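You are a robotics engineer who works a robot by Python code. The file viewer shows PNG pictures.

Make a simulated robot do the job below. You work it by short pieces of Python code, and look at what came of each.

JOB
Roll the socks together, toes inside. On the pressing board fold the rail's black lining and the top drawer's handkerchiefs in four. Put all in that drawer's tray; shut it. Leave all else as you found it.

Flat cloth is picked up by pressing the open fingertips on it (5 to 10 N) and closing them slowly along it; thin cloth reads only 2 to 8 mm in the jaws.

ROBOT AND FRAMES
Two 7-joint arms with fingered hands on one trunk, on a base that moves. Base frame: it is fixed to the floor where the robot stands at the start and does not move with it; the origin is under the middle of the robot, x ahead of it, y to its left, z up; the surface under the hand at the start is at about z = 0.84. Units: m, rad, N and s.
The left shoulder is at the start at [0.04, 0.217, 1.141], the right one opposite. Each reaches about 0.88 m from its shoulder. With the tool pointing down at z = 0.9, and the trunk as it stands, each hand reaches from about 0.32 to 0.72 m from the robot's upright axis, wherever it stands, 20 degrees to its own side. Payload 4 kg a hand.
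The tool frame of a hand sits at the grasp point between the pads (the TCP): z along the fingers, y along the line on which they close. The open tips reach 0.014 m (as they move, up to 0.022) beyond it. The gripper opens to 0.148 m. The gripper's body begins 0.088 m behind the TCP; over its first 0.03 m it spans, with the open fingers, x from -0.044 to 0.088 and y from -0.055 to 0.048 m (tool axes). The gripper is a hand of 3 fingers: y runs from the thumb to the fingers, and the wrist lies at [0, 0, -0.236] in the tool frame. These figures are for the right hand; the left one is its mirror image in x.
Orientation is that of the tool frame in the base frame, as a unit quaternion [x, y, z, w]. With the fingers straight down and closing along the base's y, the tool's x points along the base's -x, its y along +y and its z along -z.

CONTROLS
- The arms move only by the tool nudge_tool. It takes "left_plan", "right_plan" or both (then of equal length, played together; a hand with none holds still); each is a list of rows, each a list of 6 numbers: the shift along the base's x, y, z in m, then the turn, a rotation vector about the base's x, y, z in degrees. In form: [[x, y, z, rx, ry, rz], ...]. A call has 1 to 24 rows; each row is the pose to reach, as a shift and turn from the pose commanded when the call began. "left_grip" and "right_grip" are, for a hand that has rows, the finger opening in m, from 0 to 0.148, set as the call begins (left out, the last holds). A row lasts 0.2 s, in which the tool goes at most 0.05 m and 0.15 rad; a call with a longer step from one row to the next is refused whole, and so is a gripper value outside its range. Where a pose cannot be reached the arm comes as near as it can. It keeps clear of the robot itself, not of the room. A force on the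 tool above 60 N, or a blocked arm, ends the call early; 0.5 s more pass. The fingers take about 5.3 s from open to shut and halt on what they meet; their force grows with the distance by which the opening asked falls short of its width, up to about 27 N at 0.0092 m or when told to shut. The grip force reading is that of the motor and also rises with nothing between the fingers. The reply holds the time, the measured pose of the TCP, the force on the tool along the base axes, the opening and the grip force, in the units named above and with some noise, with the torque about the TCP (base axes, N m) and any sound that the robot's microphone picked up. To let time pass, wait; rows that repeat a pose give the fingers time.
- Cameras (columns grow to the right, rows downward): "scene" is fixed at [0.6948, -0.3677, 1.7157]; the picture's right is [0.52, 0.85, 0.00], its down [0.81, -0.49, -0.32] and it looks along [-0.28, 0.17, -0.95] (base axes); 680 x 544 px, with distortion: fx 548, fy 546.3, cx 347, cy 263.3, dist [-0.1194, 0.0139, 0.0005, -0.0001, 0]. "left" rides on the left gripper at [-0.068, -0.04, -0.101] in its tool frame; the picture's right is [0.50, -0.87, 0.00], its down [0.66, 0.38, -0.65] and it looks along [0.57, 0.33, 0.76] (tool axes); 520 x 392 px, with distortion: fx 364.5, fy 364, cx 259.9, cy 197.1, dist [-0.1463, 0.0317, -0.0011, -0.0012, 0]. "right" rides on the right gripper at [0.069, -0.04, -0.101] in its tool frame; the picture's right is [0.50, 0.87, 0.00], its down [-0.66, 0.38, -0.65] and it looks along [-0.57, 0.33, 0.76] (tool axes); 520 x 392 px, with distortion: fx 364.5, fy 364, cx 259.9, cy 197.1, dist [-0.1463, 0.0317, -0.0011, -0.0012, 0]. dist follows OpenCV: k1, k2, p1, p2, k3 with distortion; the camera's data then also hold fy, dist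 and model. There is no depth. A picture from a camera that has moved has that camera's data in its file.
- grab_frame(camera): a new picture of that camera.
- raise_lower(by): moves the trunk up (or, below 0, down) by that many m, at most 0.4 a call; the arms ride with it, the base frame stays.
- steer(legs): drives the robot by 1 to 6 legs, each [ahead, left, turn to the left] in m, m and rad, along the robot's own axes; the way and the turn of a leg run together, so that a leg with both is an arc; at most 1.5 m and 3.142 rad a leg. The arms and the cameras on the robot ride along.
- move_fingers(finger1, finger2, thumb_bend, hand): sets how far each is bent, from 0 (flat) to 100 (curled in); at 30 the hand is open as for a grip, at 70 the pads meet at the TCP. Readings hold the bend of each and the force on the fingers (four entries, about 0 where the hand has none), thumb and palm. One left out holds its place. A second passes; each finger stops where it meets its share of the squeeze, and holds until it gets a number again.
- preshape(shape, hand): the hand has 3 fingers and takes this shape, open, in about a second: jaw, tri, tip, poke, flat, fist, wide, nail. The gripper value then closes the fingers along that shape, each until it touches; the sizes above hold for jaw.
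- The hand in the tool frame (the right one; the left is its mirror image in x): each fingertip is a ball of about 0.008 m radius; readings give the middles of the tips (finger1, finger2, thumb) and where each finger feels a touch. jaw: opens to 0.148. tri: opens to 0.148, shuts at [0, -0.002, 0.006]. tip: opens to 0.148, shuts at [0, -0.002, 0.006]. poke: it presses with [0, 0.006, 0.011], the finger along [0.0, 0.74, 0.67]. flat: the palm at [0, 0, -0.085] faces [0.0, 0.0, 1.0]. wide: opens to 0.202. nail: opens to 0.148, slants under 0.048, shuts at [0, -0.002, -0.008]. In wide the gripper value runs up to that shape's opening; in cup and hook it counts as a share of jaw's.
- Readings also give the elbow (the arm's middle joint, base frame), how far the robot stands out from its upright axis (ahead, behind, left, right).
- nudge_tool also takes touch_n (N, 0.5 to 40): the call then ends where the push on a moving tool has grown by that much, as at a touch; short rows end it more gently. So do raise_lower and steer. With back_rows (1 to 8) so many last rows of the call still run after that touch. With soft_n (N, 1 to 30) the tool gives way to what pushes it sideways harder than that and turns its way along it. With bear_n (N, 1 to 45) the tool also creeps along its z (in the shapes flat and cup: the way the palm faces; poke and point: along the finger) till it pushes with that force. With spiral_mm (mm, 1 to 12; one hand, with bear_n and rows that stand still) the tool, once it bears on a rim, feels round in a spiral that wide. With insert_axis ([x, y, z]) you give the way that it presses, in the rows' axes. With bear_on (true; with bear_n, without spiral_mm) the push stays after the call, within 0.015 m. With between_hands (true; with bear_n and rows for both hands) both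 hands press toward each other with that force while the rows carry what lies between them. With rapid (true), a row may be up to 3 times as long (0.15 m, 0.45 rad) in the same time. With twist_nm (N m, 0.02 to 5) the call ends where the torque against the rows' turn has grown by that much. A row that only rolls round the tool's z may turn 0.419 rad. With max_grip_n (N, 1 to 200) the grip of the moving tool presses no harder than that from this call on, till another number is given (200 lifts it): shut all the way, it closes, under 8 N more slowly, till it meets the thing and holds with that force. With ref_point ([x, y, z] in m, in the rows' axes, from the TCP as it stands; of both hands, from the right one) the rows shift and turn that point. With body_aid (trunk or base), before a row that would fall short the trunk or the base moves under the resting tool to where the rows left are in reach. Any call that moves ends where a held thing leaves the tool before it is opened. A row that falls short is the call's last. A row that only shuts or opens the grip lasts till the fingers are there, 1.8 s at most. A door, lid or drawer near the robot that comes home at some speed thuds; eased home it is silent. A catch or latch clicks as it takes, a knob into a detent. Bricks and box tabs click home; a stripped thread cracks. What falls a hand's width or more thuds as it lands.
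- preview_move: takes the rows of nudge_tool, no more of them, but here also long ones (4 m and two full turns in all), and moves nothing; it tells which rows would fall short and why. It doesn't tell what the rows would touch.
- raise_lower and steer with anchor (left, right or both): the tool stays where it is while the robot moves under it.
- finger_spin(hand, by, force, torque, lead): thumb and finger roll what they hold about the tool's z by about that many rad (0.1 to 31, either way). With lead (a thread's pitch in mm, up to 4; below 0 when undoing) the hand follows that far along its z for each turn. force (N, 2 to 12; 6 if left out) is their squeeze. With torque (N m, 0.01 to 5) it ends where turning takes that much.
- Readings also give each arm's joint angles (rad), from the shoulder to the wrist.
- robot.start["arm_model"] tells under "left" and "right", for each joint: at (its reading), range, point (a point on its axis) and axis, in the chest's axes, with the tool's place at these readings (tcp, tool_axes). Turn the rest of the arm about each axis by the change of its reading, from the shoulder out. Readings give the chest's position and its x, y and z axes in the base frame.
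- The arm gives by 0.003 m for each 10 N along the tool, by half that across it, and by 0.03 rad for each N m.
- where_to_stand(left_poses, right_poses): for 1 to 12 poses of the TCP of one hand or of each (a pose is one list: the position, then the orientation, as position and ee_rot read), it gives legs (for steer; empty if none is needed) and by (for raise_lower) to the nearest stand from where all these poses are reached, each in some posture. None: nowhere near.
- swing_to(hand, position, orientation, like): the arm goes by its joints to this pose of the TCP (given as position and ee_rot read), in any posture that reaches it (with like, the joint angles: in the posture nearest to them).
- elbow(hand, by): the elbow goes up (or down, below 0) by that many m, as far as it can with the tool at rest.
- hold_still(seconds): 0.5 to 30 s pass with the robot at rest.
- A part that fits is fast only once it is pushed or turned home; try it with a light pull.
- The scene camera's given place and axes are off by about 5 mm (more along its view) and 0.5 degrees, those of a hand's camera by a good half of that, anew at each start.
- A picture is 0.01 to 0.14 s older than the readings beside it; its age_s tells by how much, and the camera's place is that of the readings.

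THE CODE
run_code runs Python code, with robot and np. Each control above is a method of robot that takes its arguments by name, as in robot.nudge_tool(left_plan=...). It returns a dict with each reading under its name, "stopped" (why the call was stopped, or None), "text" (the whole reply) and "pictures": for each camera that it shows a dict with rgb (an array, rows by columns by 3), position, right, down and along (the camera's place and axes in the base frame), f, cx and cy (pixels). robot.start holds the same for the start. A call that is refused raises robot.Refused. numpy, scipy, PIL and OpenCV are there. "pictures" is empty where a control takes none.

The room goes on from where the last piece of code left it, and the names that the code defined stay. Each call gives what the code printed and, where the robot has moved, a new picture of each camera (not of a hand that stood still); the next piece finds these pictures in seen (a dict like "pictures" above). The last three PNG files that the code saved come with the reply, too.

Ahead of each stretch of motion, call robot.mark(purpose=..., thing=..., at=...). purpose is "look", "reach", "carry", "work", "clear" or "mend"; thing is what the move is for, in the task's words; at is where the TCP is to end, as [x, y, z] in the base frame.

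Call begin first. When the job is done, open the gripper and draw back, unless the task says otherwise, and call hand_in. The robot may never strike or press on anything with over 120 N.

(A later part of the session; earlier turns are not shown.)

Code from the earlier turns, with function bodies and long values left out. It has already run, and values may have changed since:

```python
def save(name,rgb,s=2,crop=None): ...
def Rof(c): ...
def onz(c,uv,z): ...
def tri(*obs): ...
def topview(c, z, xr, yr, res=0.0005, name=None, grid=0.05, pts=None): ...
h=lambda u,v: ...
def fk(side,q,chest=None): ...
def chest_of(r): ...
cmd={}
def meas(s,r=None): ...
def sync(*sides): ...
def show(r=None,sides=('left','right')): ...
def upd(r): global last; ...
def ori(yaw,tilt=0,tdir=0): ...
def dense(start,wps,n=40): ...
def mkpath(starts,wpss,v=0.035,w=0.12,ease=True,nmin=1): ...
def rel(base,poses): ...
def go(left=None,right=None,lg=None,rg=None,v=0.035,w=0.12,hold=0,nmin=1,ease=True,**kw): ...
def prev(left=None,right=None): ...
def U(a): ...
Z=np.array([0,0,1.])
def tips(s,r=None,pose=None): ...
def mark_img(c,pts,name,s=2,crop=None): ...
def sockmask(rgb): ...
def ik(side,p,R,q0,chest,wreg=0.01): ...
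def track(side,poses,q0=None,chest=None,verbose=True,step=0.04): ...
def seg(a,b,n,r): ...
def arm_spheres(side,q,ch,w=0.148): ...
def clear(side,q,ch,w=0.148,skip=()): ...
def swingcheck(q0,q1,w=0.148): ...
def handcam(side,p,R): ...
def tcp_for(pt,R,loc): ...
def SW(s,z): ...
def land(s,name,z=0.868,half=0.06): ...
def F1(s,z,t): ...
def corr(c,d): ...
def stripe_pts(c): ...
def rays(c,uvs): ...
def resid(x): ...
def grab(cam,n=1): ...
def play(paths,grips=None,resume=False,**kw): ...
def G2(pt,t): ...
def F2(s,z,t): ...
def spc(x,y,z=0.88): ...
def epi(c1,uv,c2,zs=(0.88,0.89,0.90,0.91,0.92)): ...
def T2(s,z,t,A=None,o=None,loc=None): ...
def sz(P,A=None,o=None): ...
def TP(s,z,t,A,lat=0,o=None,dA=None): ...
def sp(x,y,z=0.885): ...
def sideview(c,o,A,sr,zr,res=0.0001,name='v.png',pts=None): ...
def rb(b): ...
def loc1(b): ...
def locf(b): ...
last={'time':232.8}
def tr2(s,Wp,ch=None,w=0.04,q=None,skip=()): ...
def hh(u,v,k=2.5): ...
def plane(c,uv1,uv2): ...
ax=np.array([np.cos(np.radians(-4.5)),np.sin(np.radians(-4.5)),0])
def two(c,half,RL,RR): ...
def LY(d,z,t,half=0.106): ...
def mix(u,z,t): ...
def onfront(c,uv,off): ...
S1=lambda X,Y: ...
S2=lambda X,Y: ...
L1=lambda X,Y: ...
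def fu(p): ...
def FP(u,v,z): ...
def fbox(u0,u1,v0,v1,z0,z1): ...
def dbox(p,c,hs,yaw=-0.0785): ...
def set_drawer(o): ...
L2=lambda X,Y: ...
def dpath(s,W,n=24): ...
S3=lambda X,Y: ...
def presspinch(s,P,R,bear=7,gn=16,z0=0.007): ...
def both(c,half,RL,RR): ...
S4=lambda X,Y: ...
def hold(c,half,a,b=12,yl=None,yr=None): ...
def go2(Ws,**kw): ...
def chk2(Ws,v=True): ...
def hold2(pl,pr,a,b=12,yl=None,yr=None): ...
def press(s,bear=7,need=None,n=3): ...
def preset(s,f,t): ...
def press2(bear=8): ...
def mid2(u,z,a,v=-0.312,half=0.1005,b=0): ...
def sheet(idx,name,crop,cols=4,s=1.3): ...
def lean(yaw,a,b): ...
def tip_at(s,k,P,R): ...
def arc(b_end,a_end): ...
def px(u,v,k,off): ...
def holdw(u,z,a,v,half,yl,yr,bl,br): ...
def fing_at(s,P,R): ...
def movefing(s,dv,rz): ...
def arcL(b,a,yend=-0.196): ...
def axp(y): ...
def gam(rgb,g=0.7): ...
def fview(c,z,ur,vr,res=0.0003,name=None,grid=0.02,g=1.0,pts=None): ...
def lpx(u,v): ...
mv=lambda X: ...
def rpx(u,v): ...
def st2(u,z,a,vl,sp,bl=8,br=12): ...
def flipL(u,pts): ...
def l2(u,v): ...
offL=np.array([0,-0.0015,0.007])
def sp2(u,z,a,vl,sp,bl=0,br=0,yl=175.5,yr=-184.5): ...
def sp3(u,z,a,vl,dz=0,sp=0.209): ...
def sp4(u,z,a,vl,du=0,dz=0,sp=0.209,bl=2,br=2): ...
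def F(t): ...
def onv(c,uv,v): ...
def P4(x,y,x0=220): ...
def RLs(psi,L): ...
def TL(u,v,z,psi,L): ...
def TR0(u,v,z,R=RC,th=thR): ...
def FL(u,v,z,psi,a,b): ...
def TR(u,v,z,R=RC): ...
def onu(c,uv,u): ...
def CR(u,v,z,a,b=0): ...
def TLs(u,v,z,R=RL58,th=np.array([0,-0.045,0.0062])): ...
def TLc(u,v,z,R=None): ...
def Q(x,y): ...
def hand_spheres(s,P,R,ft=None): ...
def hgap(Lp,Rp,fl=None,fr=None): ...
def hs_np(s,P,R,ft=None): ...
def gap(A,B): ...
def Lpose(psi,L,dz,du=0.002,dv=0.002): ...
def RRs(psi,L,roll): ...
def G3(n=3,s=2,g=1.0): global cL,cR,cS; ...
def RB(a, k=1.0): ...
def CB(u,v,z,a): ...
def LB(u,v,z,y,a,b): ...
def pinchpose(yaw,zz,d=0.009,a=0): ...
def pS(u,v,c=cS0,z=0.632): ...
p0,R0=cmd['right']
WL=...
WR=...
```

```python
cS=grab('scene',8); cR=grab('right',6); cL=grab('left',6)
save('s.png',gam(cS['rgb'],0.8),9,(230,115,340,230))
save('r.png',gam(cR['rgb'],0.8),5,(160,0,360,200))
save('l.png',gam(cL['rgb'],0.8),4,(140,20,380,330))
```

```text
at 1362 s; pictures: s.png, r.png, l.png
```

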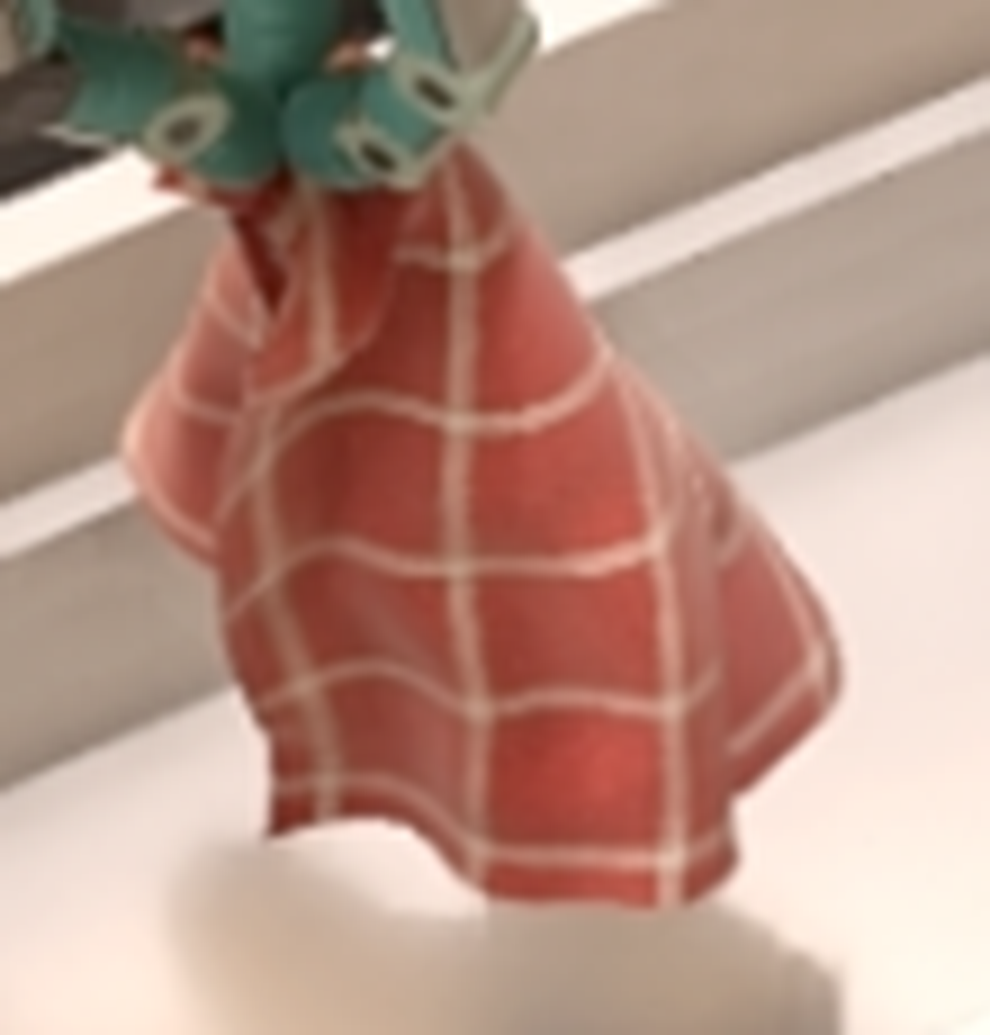

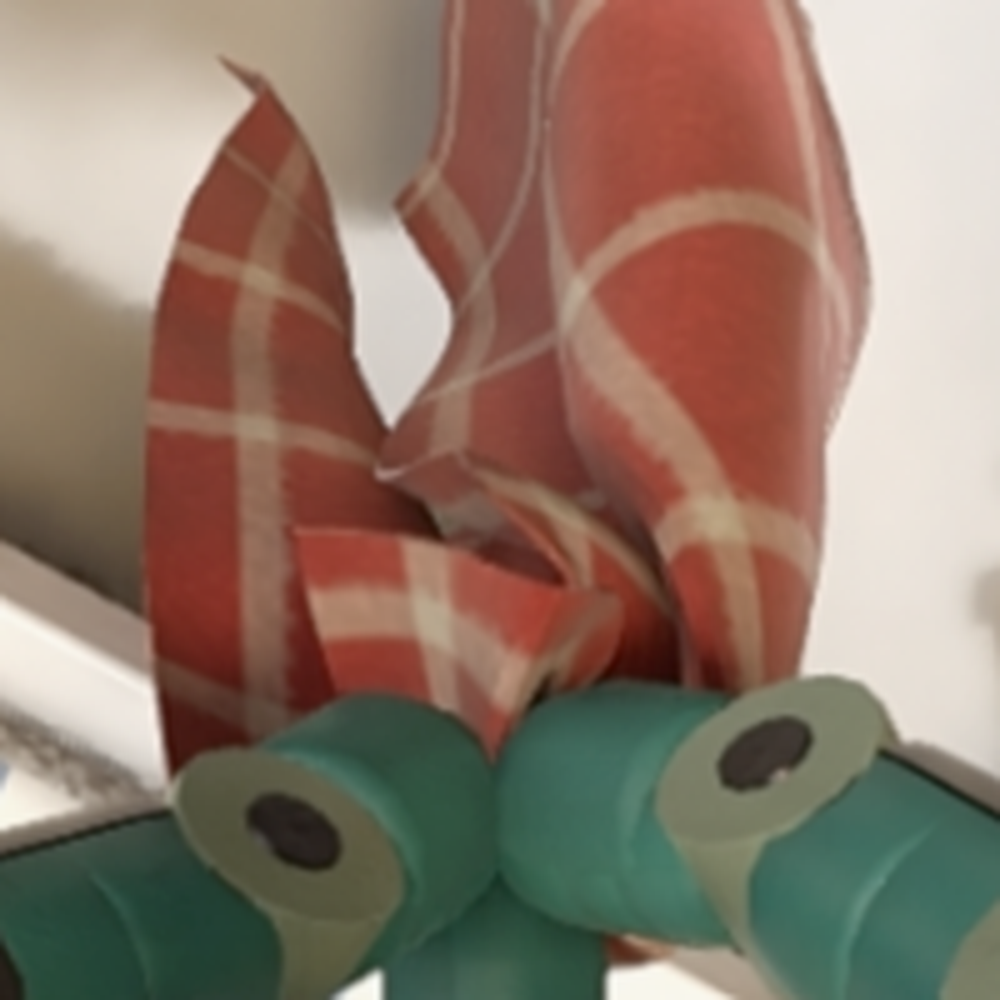

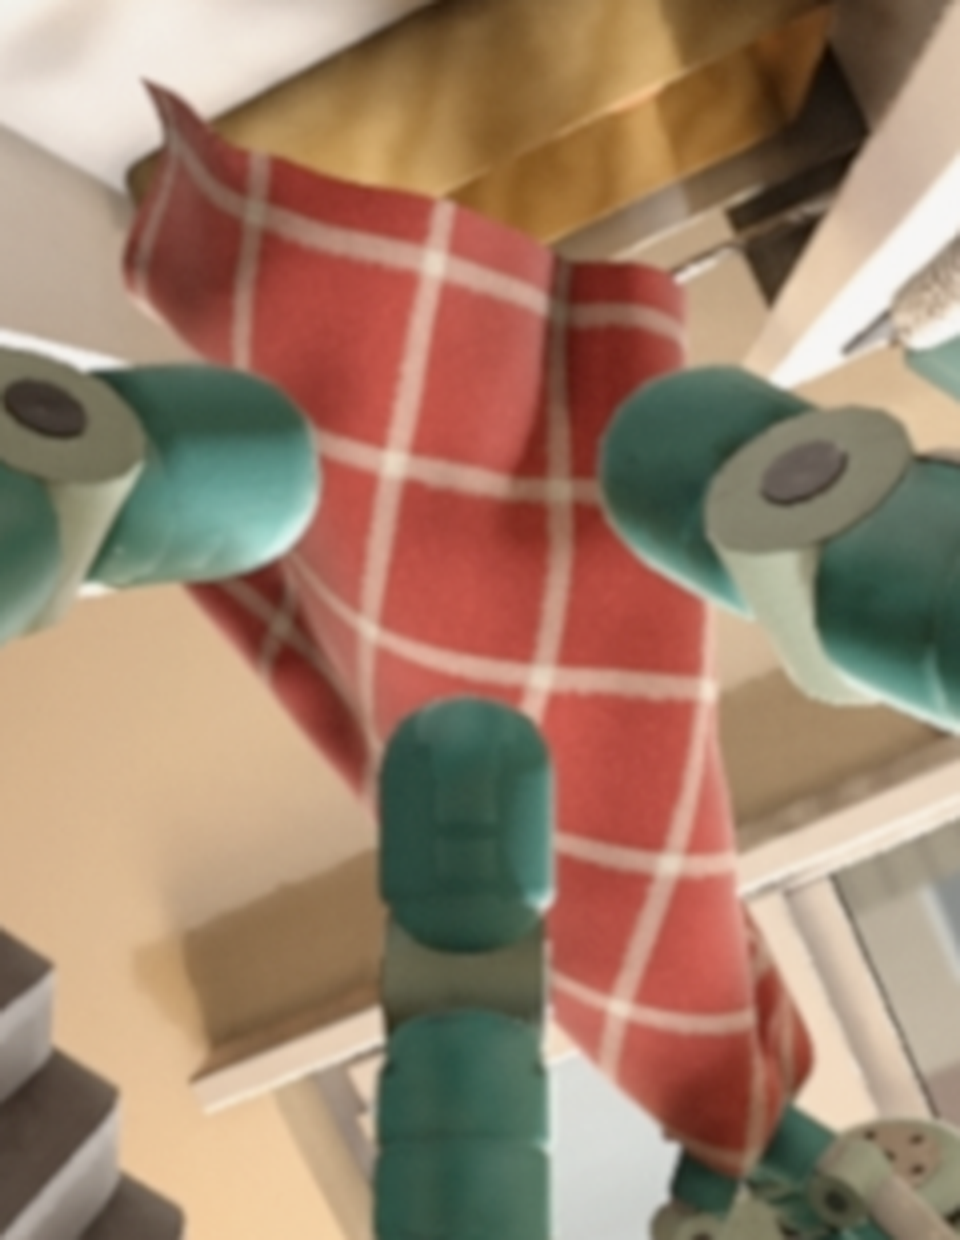

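```python
def S9(x,y): return (230+x/9-0.5,115+y/9-0.5)
def R5(x,y): return (160+x/5-0.5,y/5-0.5)
def L4(x,y): return (140+x/4-0.5,20+y/4-0.5)
pA,e=tri((cS,S9(268,837)),(cR,R5(221,57))); print('A',fu(pA),e)
for nm,a,b in [('x1',(330,783),(262,85)),('h2',(262,708),(225,148)),('x2',(308,688),(280,190)),('h3',(228,612),(178,250)),('x3',(272,578),(255,280)),('h4',(218,515),(148,410)),('x4',(265,462),(258,428))]:
    p,e=tri((cS,S9(*a)),(cR,R5(*b))); print(nm,fu(p),e)
for nm,a,b in [('low3',(670,858),(682,335)),('m',(660,545),(710,690))]:
    p,e=tri((cS,S9(*a)),(cL,L4(*b))); print(nm,fu(p),e)
for z in (0.79,0.8): print('B',fu(onz(cR,R5(395,207),z)),'low2',fu(onz(cS,S9(480,853),z-0.015)),'x1',fu(onz(cS,S9(330,783),z+0.01)))
print(fu(meas('right')[0]))
```

```text
A [-0.1079 -0.394   0.8227] [0.0005, 0.0005]
x1 [-0.1095 -0.3825  0.8302] [0.0043, 0.0043]
h2 [-0.11   -0.3871  0.87  ] [0.0009, 0.0009]
x2 [-0.1094 -0.3775  0.8708] [0.0008, 0.0008]
h3 [-0.1088 -0.3873  0.9121] [0.0006, 0.0006]
x3 [-0.1111 -0.3773  0.9128] [0.0005, 0.0005]
h4 [-0.1058 -0.3834  0.951 ] [0.0001, 0.0001]
x4 [-0.1112 -0.3721  0.9519] [0.0003, 0.0003]
low3 [-0.0595 -0.3262  0.8389] [0.0008, 0.0008]
m [-0.0857 -0.3107  0.9122] [0.0002, 0.0002]
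B [-0.0935 -0.3532  0.79  ] low2 [-0.1078 -0.3529  0.775 ] x1 [-0.1244 -0.3762  0.8   ]
B [-0.0964 -0.3544  0.8   ] low2 [-0.1031 -0.3539  0.785 ] x1 [-0.1194 -0.3769  0.81  ]
[-0.1258 -0.3502  1.0364]
at 1362 s; pictures: none, as the robot has not moved
```

```python
WR=[LB(-0.12,-0.345,1.05,-210,0,0),LB(-0.115,-0.338,1.055,-150,0,0),LB(-0.11,-0.33,1.06,-92,0,0)]
RG=ori(183,72,93)
WL=[(FP(-0.108,-0.135,0.878),ori(185,62,95)),(FP(-0.118,-0.16,0.875),ori(184,68,94)),(FP(-0.127,-0.20,0.872),RG)]
tr2('right',WR,w=0); tr2('left',WL,w=0.03)
if 'every row' in prev(left=WL,right=WR)['text']:
    robot.mark(purpose='reach',thing='red handkerchief',at=list(FP(-0.128,-0.302,0.86)))
    go(left=WL,right=WR,v=0.025,w=0.13,resume=True)
    upd(robot.hold_still(seconds=1.0))
show(); G3(6)
```

```text
[ 0.26 -0.23  1.05] err 0.000 0.0 q [ 1.52  0.4  -1.18  2.1   2.69 -2.47 -0.02] elb [ 0.24 -0.5   1.19] wr [ 0.26 -0.23  1.29]
       [('handle', 0.212), ('board', 0.215), ('top', 0.223)]
[ 0.26 -0.23  1.06] err 0.000 0.0 q [ 1.46  0.35 -1.09  2.07  2.84 -2.69 -0.88] elb [ 0.25 -0.48  1.17] wr [ 0.26 -0.23  1.29]
       [('handle', 0.196), ('iron', 0.21), ('board', 0.216)]
[ 0.27 -0.22  1.06] err 0.000 0.0 q [ 1.48  0.33 -1.09  2.04  2.84 -2.69 -1.9 ] elb [ 0.25 -0.47  1.17] wr [ 0.27 -0.22  1.3 ]
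       [('handle', 0.198), ('iron', 0.213), ('board', 0.218)]
[ 0.28 -0.03  0.88] err 0.000 0.0 q [ 0.55  1.1  -0.98  2.04 -1.39  0.75  0.3 ] elb [0.08 0.38 1.04] wr [0.27 0.18 0.99]
       [('top', 0.072), ('board', 0.077), ('dleft', 0.093)]
[ 0.27 -0.05  0.88] err 0.000 0.0 q [ 0.46  1.04 -0.93  2.03 -1.3   0.71  0.18] elb [0.07 0.37 1.01] wr [0.26 0.17 0.96]
       [('dleft', 0.073), ('top', 0.076), ('board', 0.084)]
[ 0.26 -0.09  0.87] err 0.000 0.0 q [ 0.44  0.95 -0.96  2.03 -1.32  0.65  0.19] elb [0.08 0.35 0.99] wr [0.25 0.13 0.94]
       [('dleft', 0.061), ('top', 0.082), ('panel', 0.088)]
every row is in reach
left fingertips at the last pose, as now bent (base frame): [[0.247, -0.088, 0.844], [0.249, -0.1, 0.882], [0.283, -0.092, 0.864]]
right fingertips at the last pose, as now bent (base frame): [[0.273, -0.226, 1.05], [0.257, -0.226, 1.051], [0.266, -0.214, 1.05]]
t 1370.1 stopped None
left p [ 0.2595 -0.0882  0.8655] z [ 0.05 -0.95 -0.31] y [-1.   -0.05 -0.  ] F [1.6, 0.7, 0.7] w 0.031 gf 0.1 ff [0.0, 0.0, 0.1, 0.0, 0.1, 0.0] 
    q [0.424, 0.956, -0.963, 2.032, -1.307, 0.641, 0.164] elb [0.075, 0.352, 0.99]
right p [ 0.2662 -0.221   1.0564] z [-0.01 -0.   -1.  ] y [-0.04 -1.    0.  ] F [-0.9, -1.3, 0.7] w 0.0 gf 14.4 ff [0.1, 0.0, 0.0, 0.0, 0.1, 0.0] 
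    q [1.63, 0.382, -1.29, 2.046, 2.599, -2.283, -2.224] elb [0.246, -0.491, 1.222]
at 1373 s; pictures: scene, right, left, s.png, l.png, r.png
```

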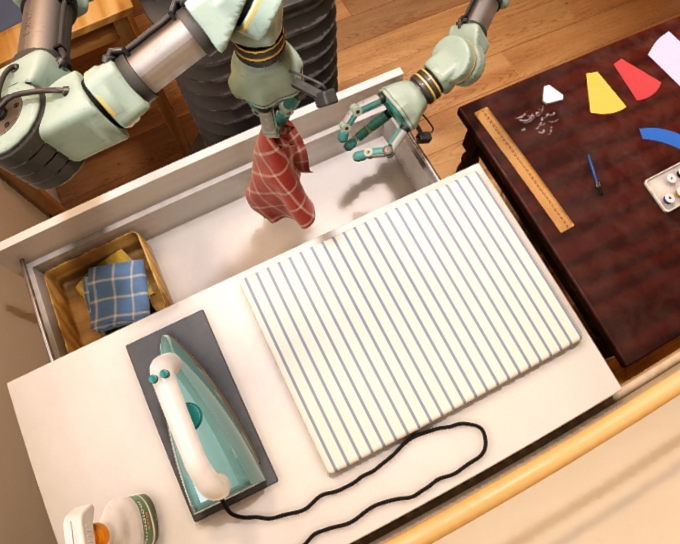

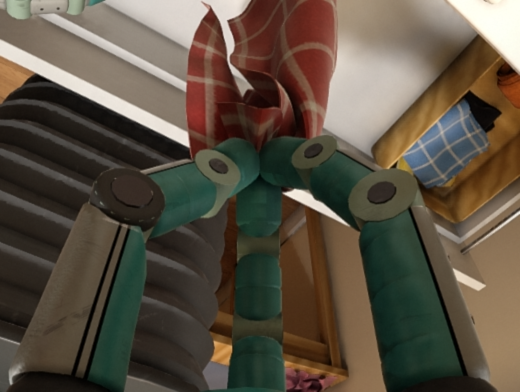

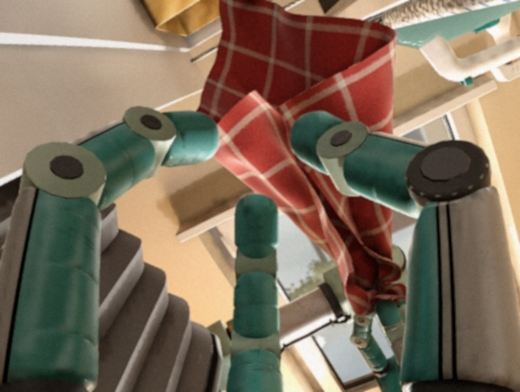

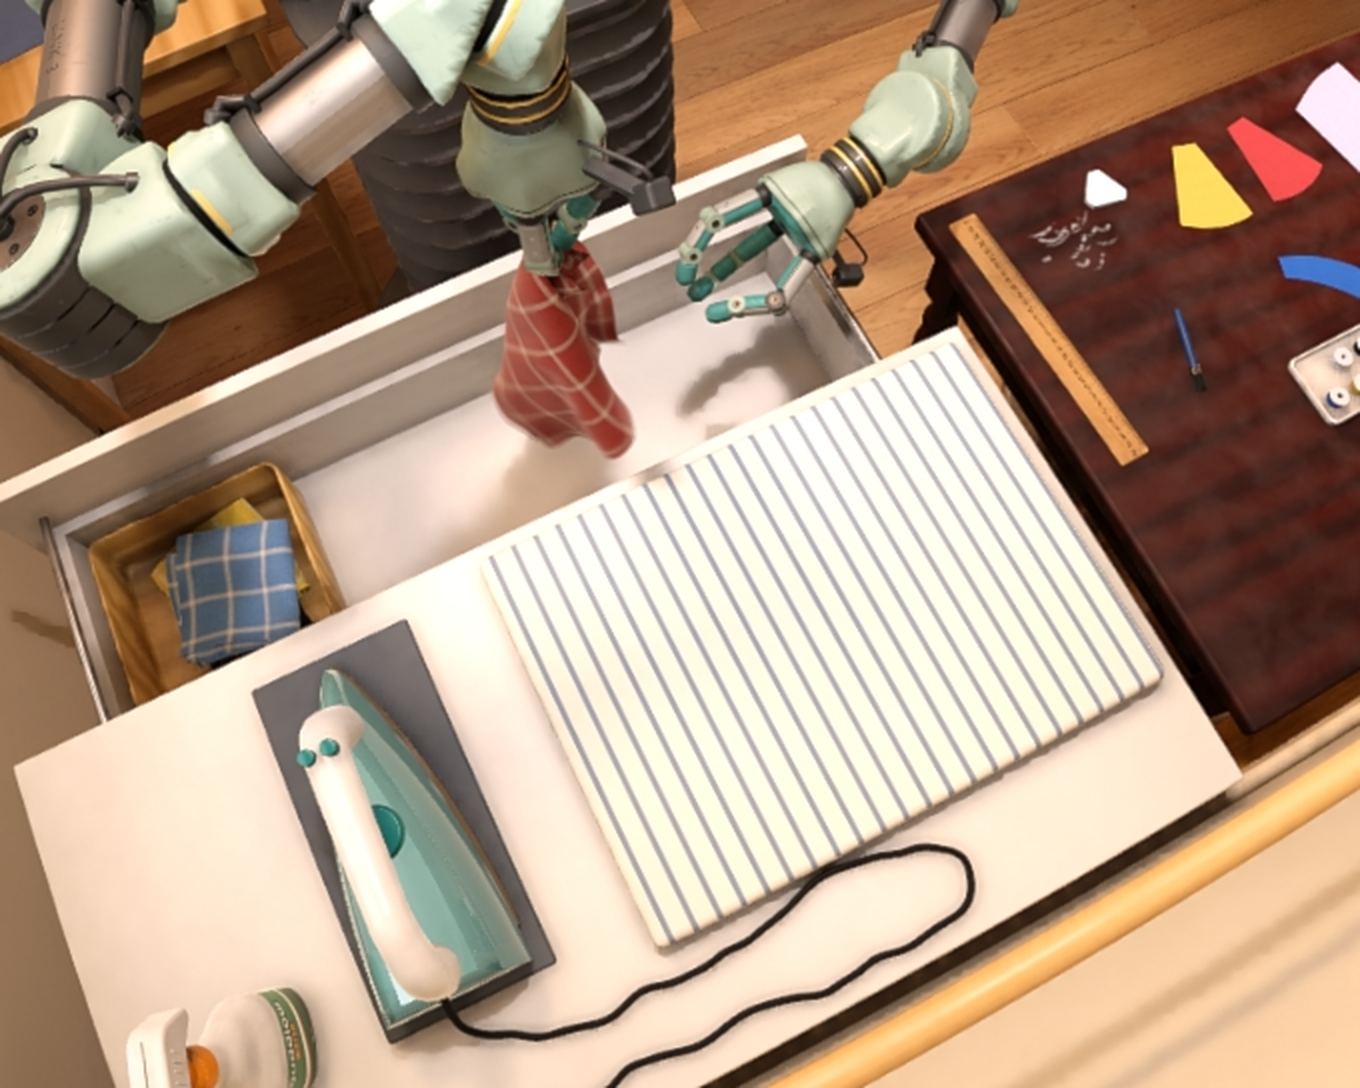

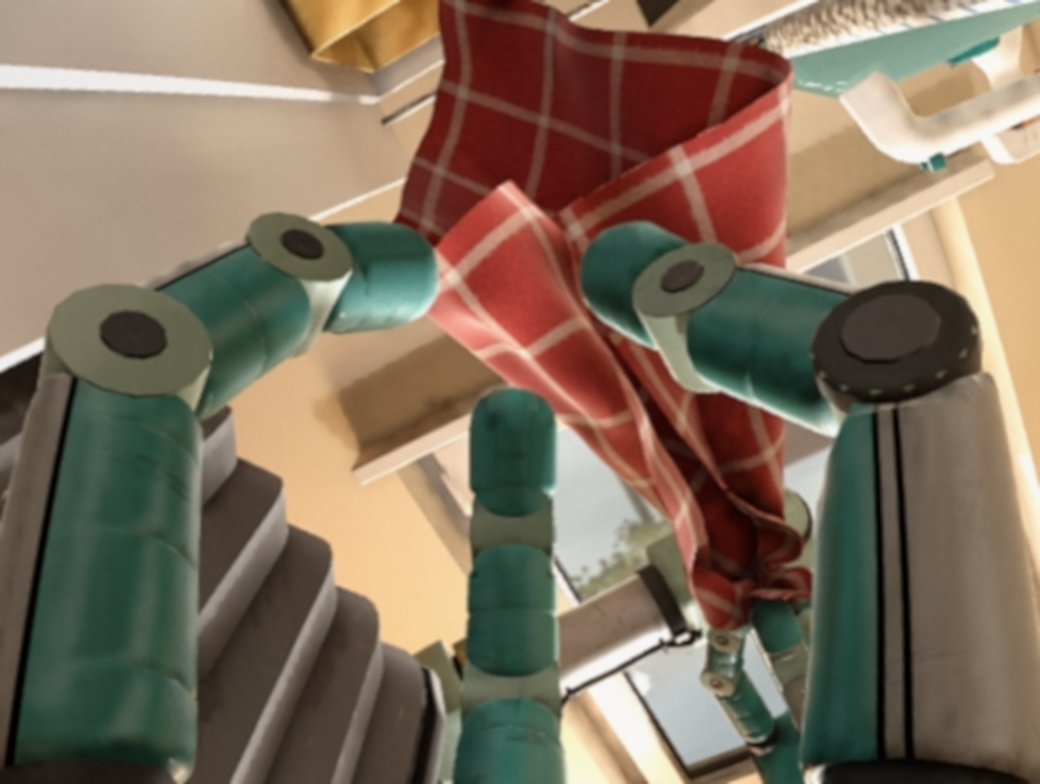

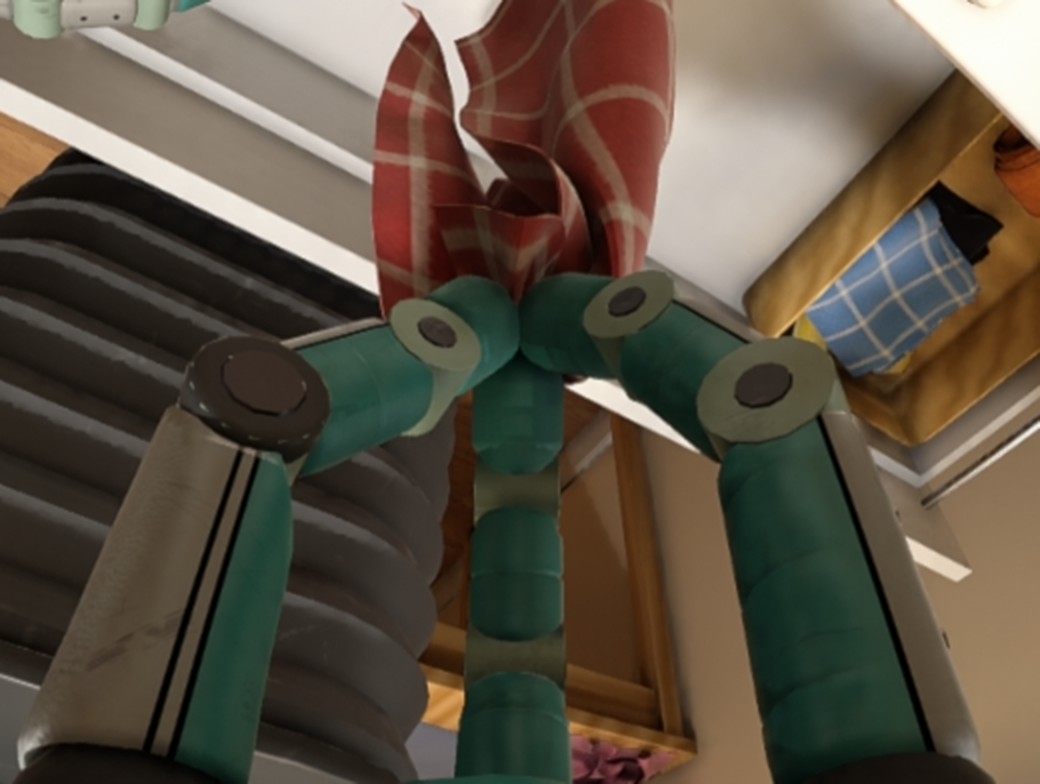

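```python
def H(x,y): return (x/2-0.25,y/2-0.25)
pA,e=tri((cS,H(621,341)),(cL,H(508,180)),(cR,H(405,3))); print('A',fu(pA),e)
pB,e=tri((cL,H(556,213)),(cR,H(456,40))); print('B',fu(pB),e)
for nm,a,b in [('h2',(583,322),(405,43)),('x2',(527,352),(420,65)),('h3',(628,402),(384,88)),('x3',(590,420),(418,98))]:
    p,e=tri((cL,H(*a)),(cR,H(*b))); print(nm,fu(p),e)
save('s.png',gam(cS['rgb'],0.8),8,(240,100,400,235))
save('l.png',gam(cL['rgb'],0.8),5,(190,60,390,260))
save('r.png',gam(cR['rgb'],0.7),6,(170,0,340,160))
```

```text
A [-0.1207 -0.2827  0.8429] [0.0033, 0.0011, 0.0025]
B [-0.115  -0.3056  0.8593] [0.0014, 0.0014]
h2 [-0.1198 -0.2885  0.8893] [0.0008, 0.0008]
x2 [-0.1325 -0.2948  0.8887] [0.0089, 0.0089]
h3 [-0.1228 -0.2899  0.921 ] [0.0031, 0.0031]
x3 [-0.1291 -0.2989  0.921 ] [0.0057, 0.0057]
at 1373 s; pictures: s.png, l.png, r.png
```

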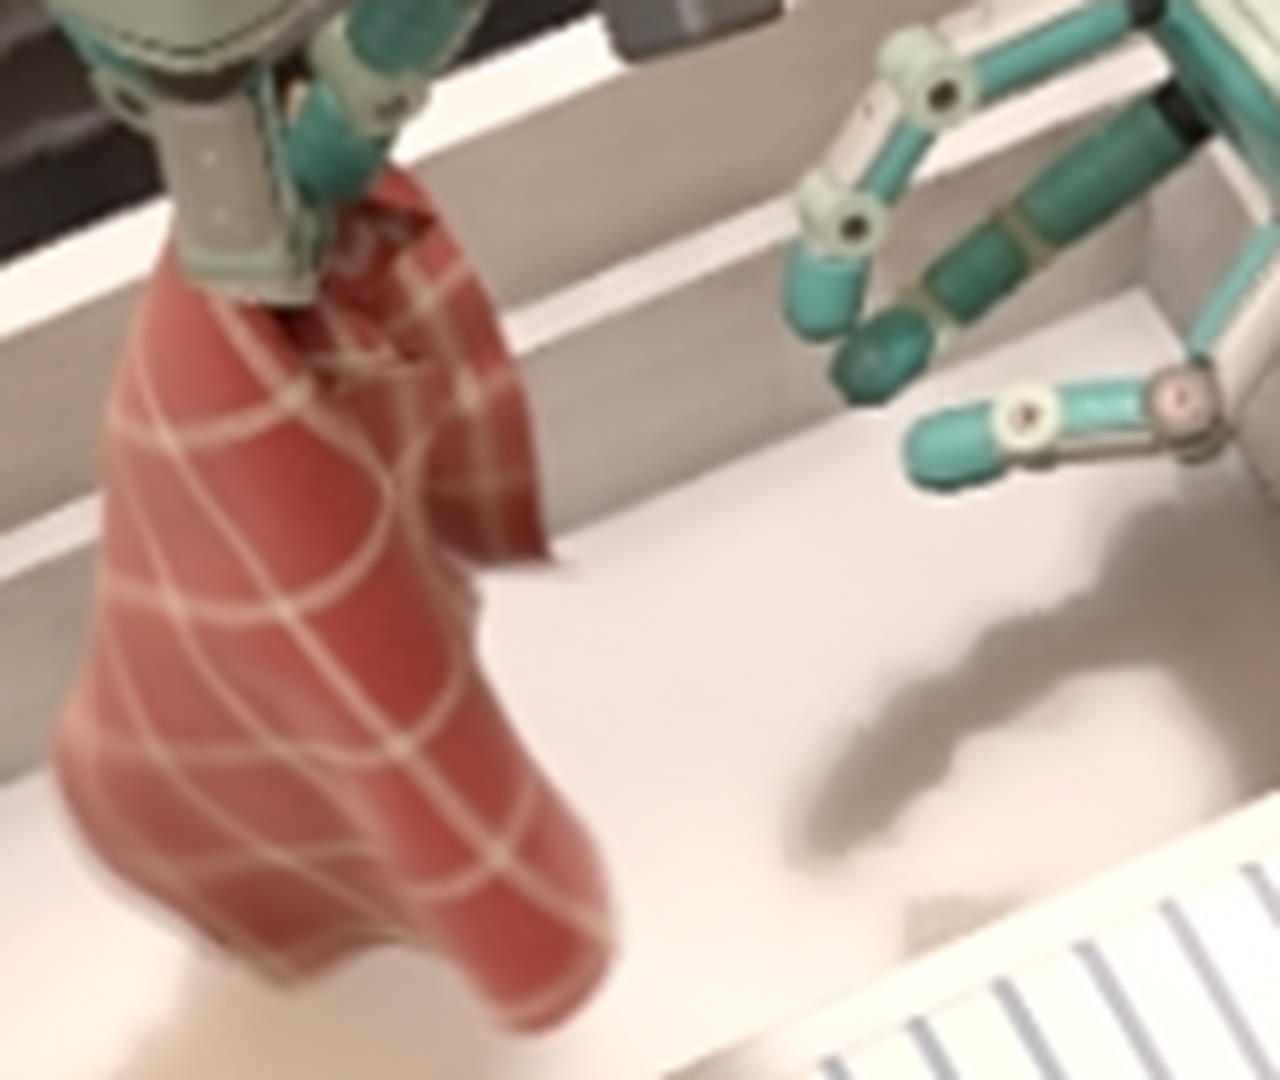

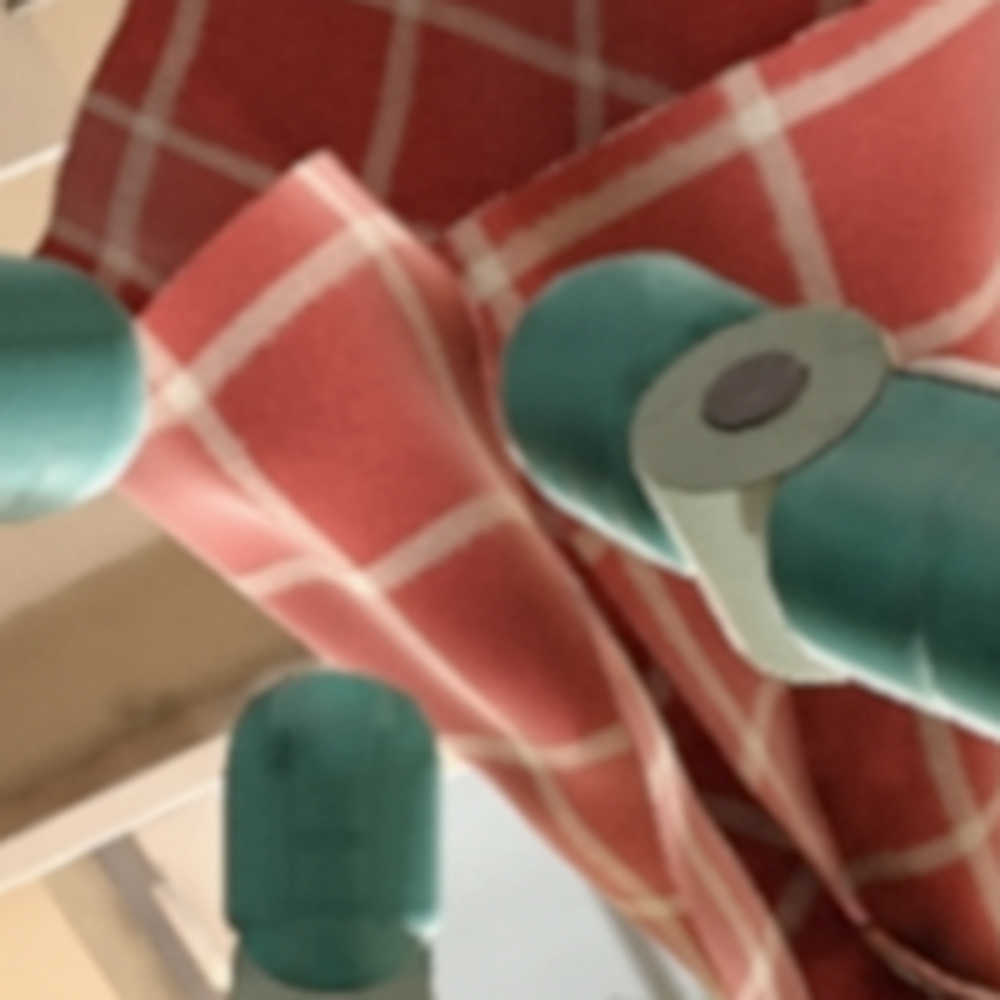

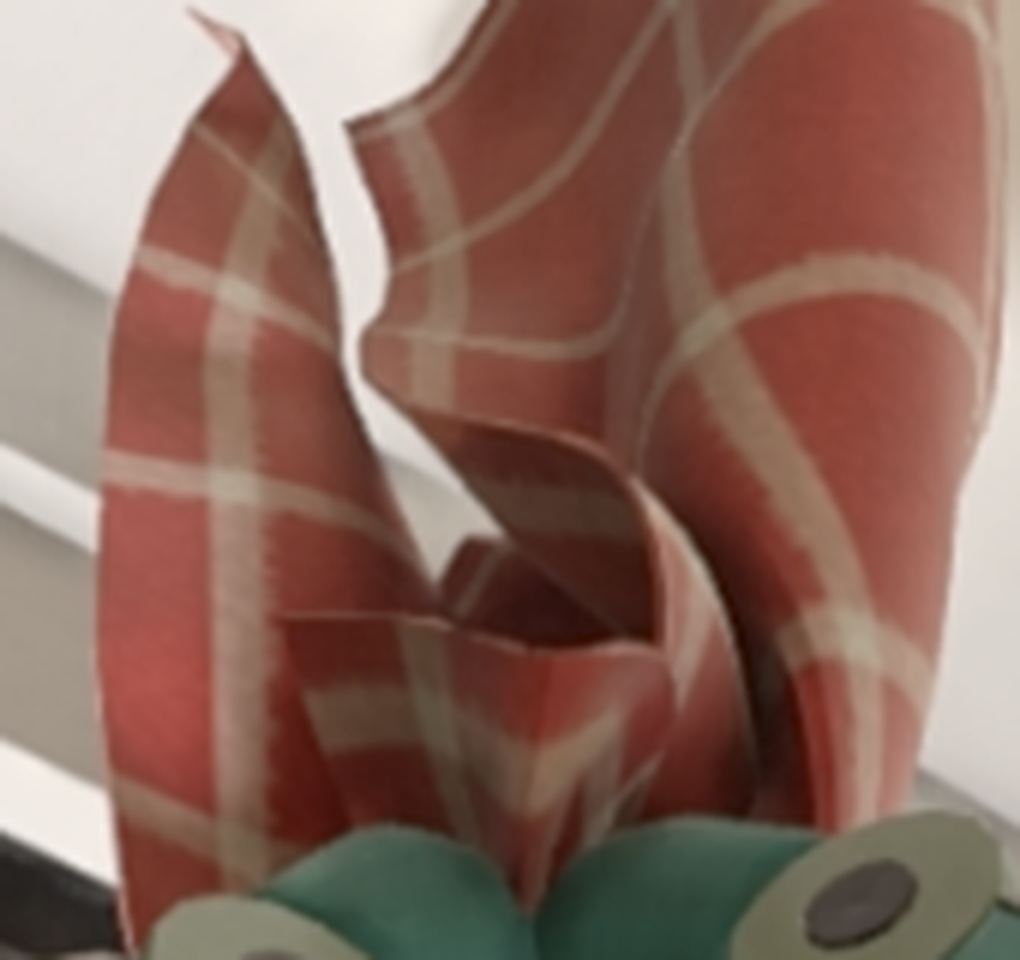

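```python
RG=ori(185,72,95)
go(left=[(FP(-0.129,-0.255,0.862)+offL,RG)],v=0.018)
upd(robot.hold_still(seconds=1.0))
show(sides=('left',)); print([fu(t) for t in tips('left')]); G3(4)
save('s.png',gam(cS['rgb'],0.8),8,(240,100,400,235))
```

```text
t 1375.2 stopped None
left p [ 0.2531 -0.1444  0.8629] z [ 0.08 -0.95 -0.31] y [-1.   -0.09  0.  ] F [1.9, 0.8, 0.5] w 0.031 gf 0.1 ff [0.0, 0.1, 0.0, 0.1, 0.0, 0.0] 
    q [0.504, 0.853, -1.107, 2.082, -1.611, 0.48, 0.552] elb [0.1, 0.323, 0.971]
[array([-0.1411, -0.2565,  0.8426]), array([-0.1384, -0.2687,  0.8798]), array([-0.1048, -0.2571,  0.8606])]
at 1375 s; pictures: scene, left, l.png, r.png, s.png
```

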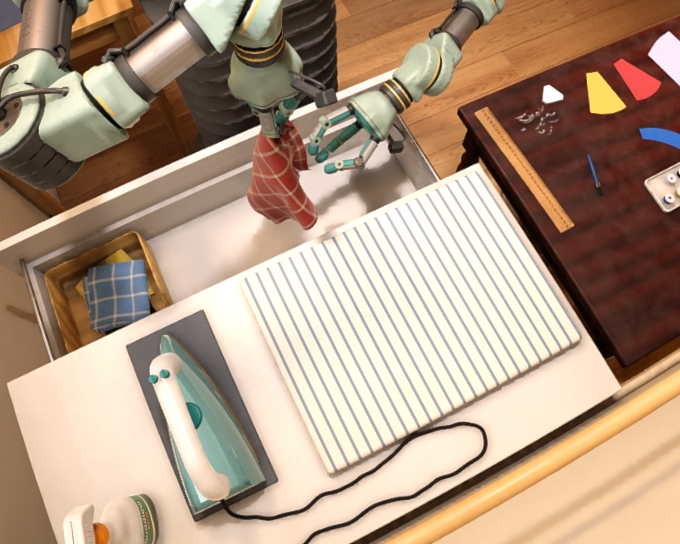

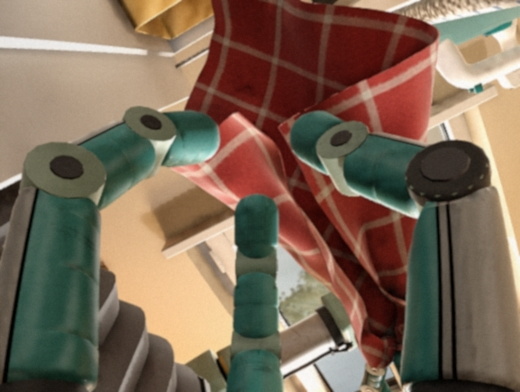

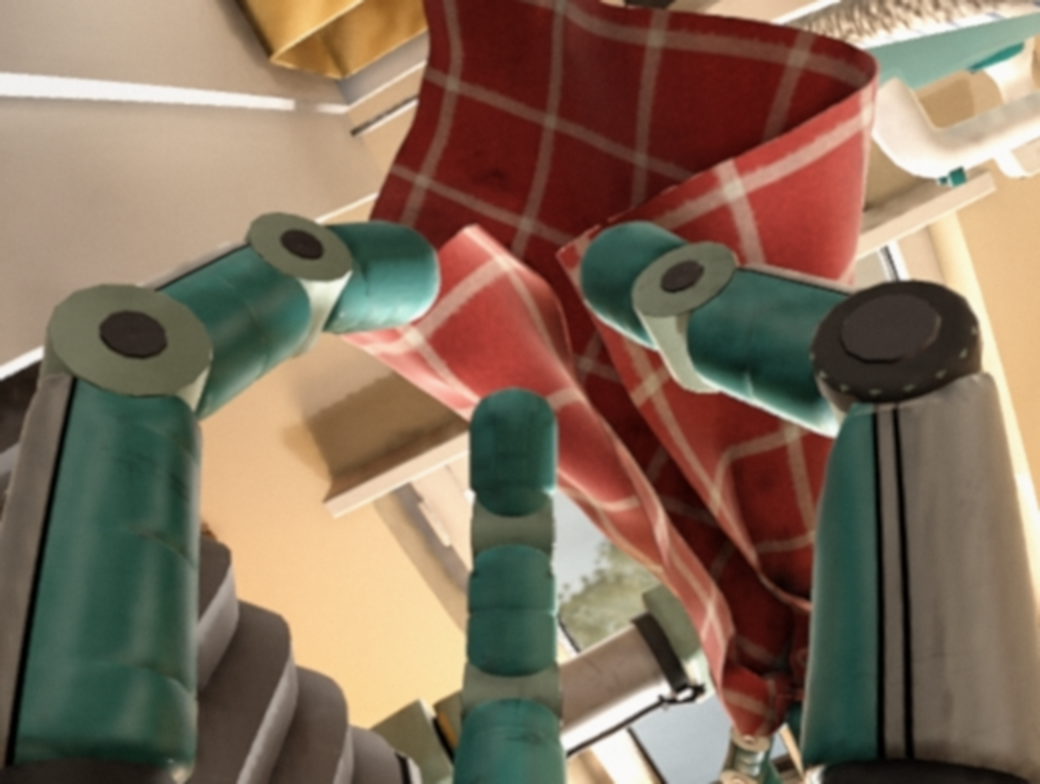

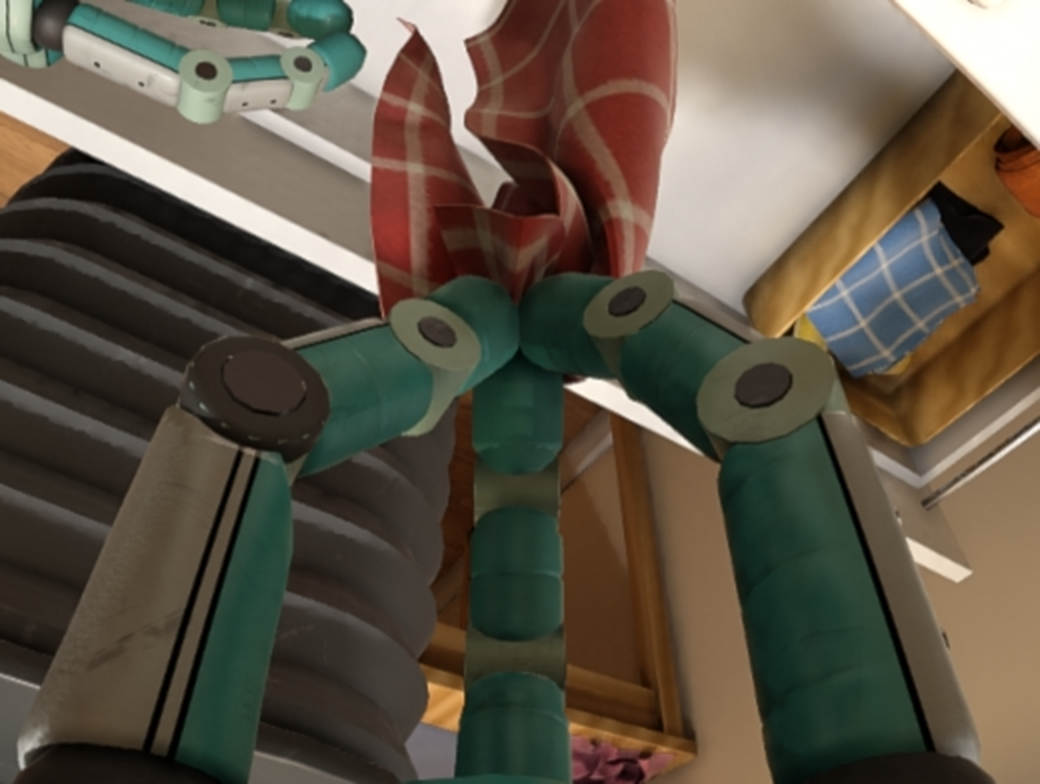

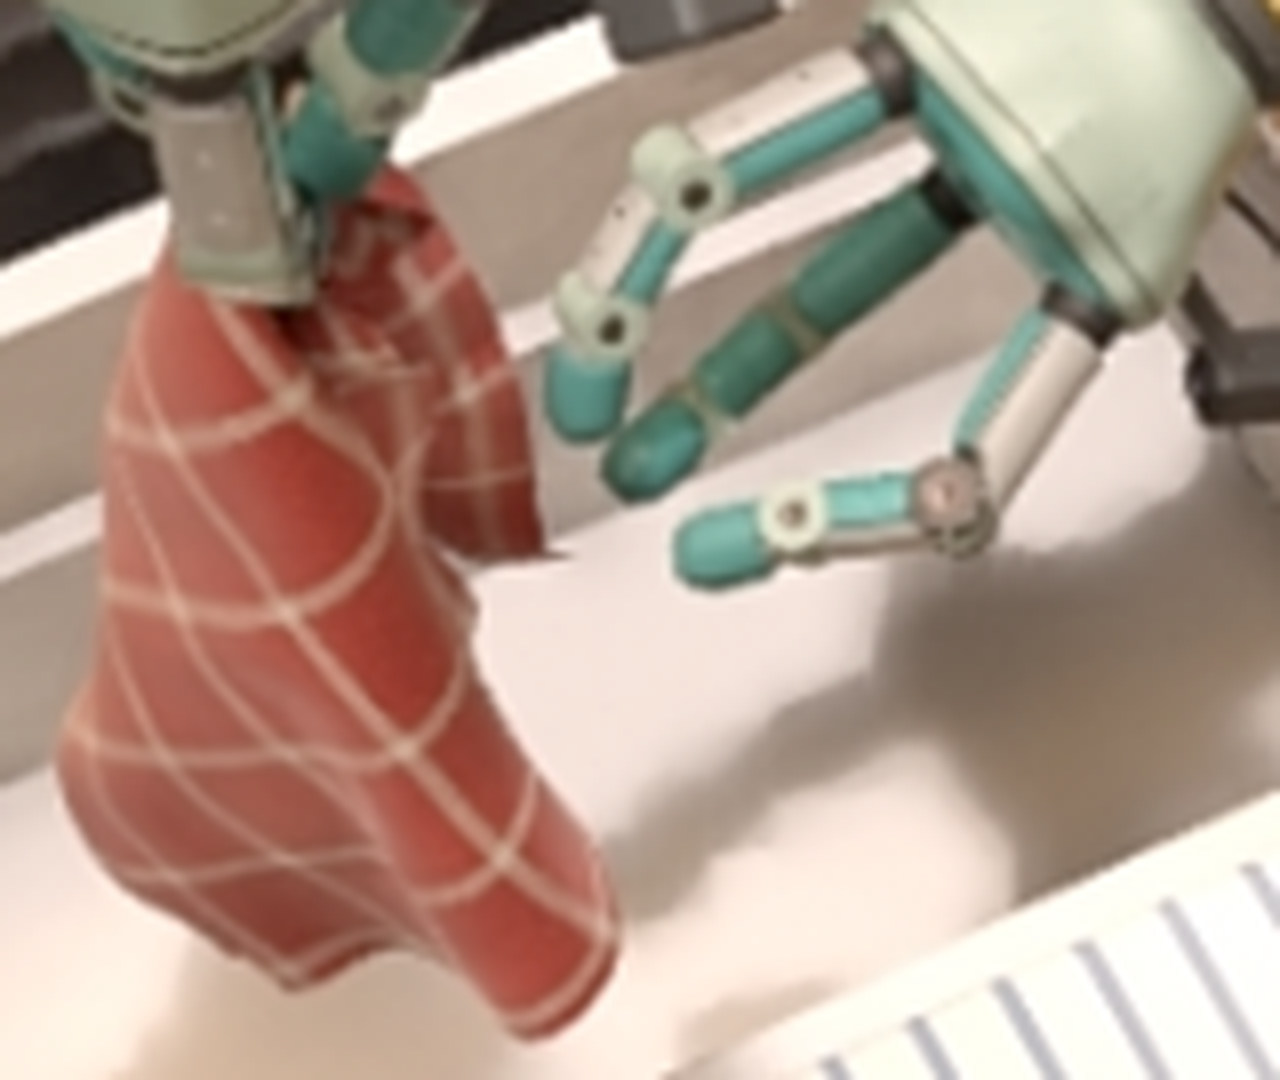

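```python
def S8(x,y): return (240+x/8-0.5,100+y/8-0.5)
pA,e=tri((cS,S8(572,555)),(cL,H(473,224)),(cR,H(398,18))); print('A',fu(pA),e)
pB,e=tri((cL,H(557,250)),(cR,H(466,40))); print('B',fu(pB),e)
for nm,a,b in [('x1',(503,260),None),('x2',(570,395),(490,482)),('x3',(622,503),(465,400))]:
    if b: p,e=tri((cL,H(*a)),(cS,S8(*b))); print(nm,fu(p),e)
for z in (0.85,0.855): print('x1',fu(onz(cL,H(503,260),z)),'x1b',fu(onz(cL,H(413,338),z)))
print(fu(onz(cS,S8(490,560),0.845)),fu(onz(cS,S8(545,553),0.845)))
print('Bhem',fu(onz(cL,H(728,160),0.845)),fu(onz(cL,H(728,160),0.85)))
```

```text
A [-0.1261 -0.2814  0.8416] [0.0006, 0.0002, 0.0005]
B [-0.1146 -0.3089  0.8585] [0.0001, 0.0001]
x2 [-0.1269 -0.2974  0.8887] [0.0008, 0.0008]
x3 [-0.1286 -0.2994  0.9223] [0.0011, 0.0011]
x1 [-0.1237 -0.2764  0.85  ] x1b [-0.1393 -0.246   0.85  ]
x1 [-0.1278 -0.3126  0.855 ] x1b [-0.1472 -0.2745  0.855 ]
[-0.1321 -0.2986  0.845 ] [-0.1281 -0.2868  0.845 ]
Bhem [-0.0872 -0.2257  0.845 ] [-0.0804 -0.257   0.85  ]
at 1375 s; pictures: none, as the robot has not moved
```

```python
go(left=[(FP(-0.1315,-0.291,0.859)+offL,RG)],v=0.012,resume=True)
c1=grab('left',1); save('l0.png',c1['rgb'],2)
go(left=[cmd['left']],lg=0,hold=2,max_grip_n=14,resume=True)
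show(sides=('left',)); print([fu(t) for t in tips('left')],last['left_bend']); cS=grab('scene',3); cL=grab('left',3)
save('l.png',cL['rgb'],2); save('s.png',gam(cS['rgb'],0.8),8,(240,100,400,235))
```

```text
t 1379.4 stopped None
left p [ 0.2482 -0.1804  0.8596] z [ 0.08 -0.95 -0.31] y [-1.   -0.09  0.  ] F [1.5, 0.5, 2.0] w 0.0 gf 13.8 ff [0.0, 0.0, 0.0, 0.0, 0.1, 0.0] 
    q [0.522, 0.763, -1.145, 2.082, -1.847, 0.475, 0.77] elb [0.112, 0.297, 0.954]
[array([-0.1344, -0.2985,  0.8526]), array([-0.1334, -0.3019,  0.8622]), array([-0.1213, -0.2967,  0.8578])] [69.0, 70.0, 70.0]
at 1380 s; pictures: scene, left, l0.png, l.png, s.png
```

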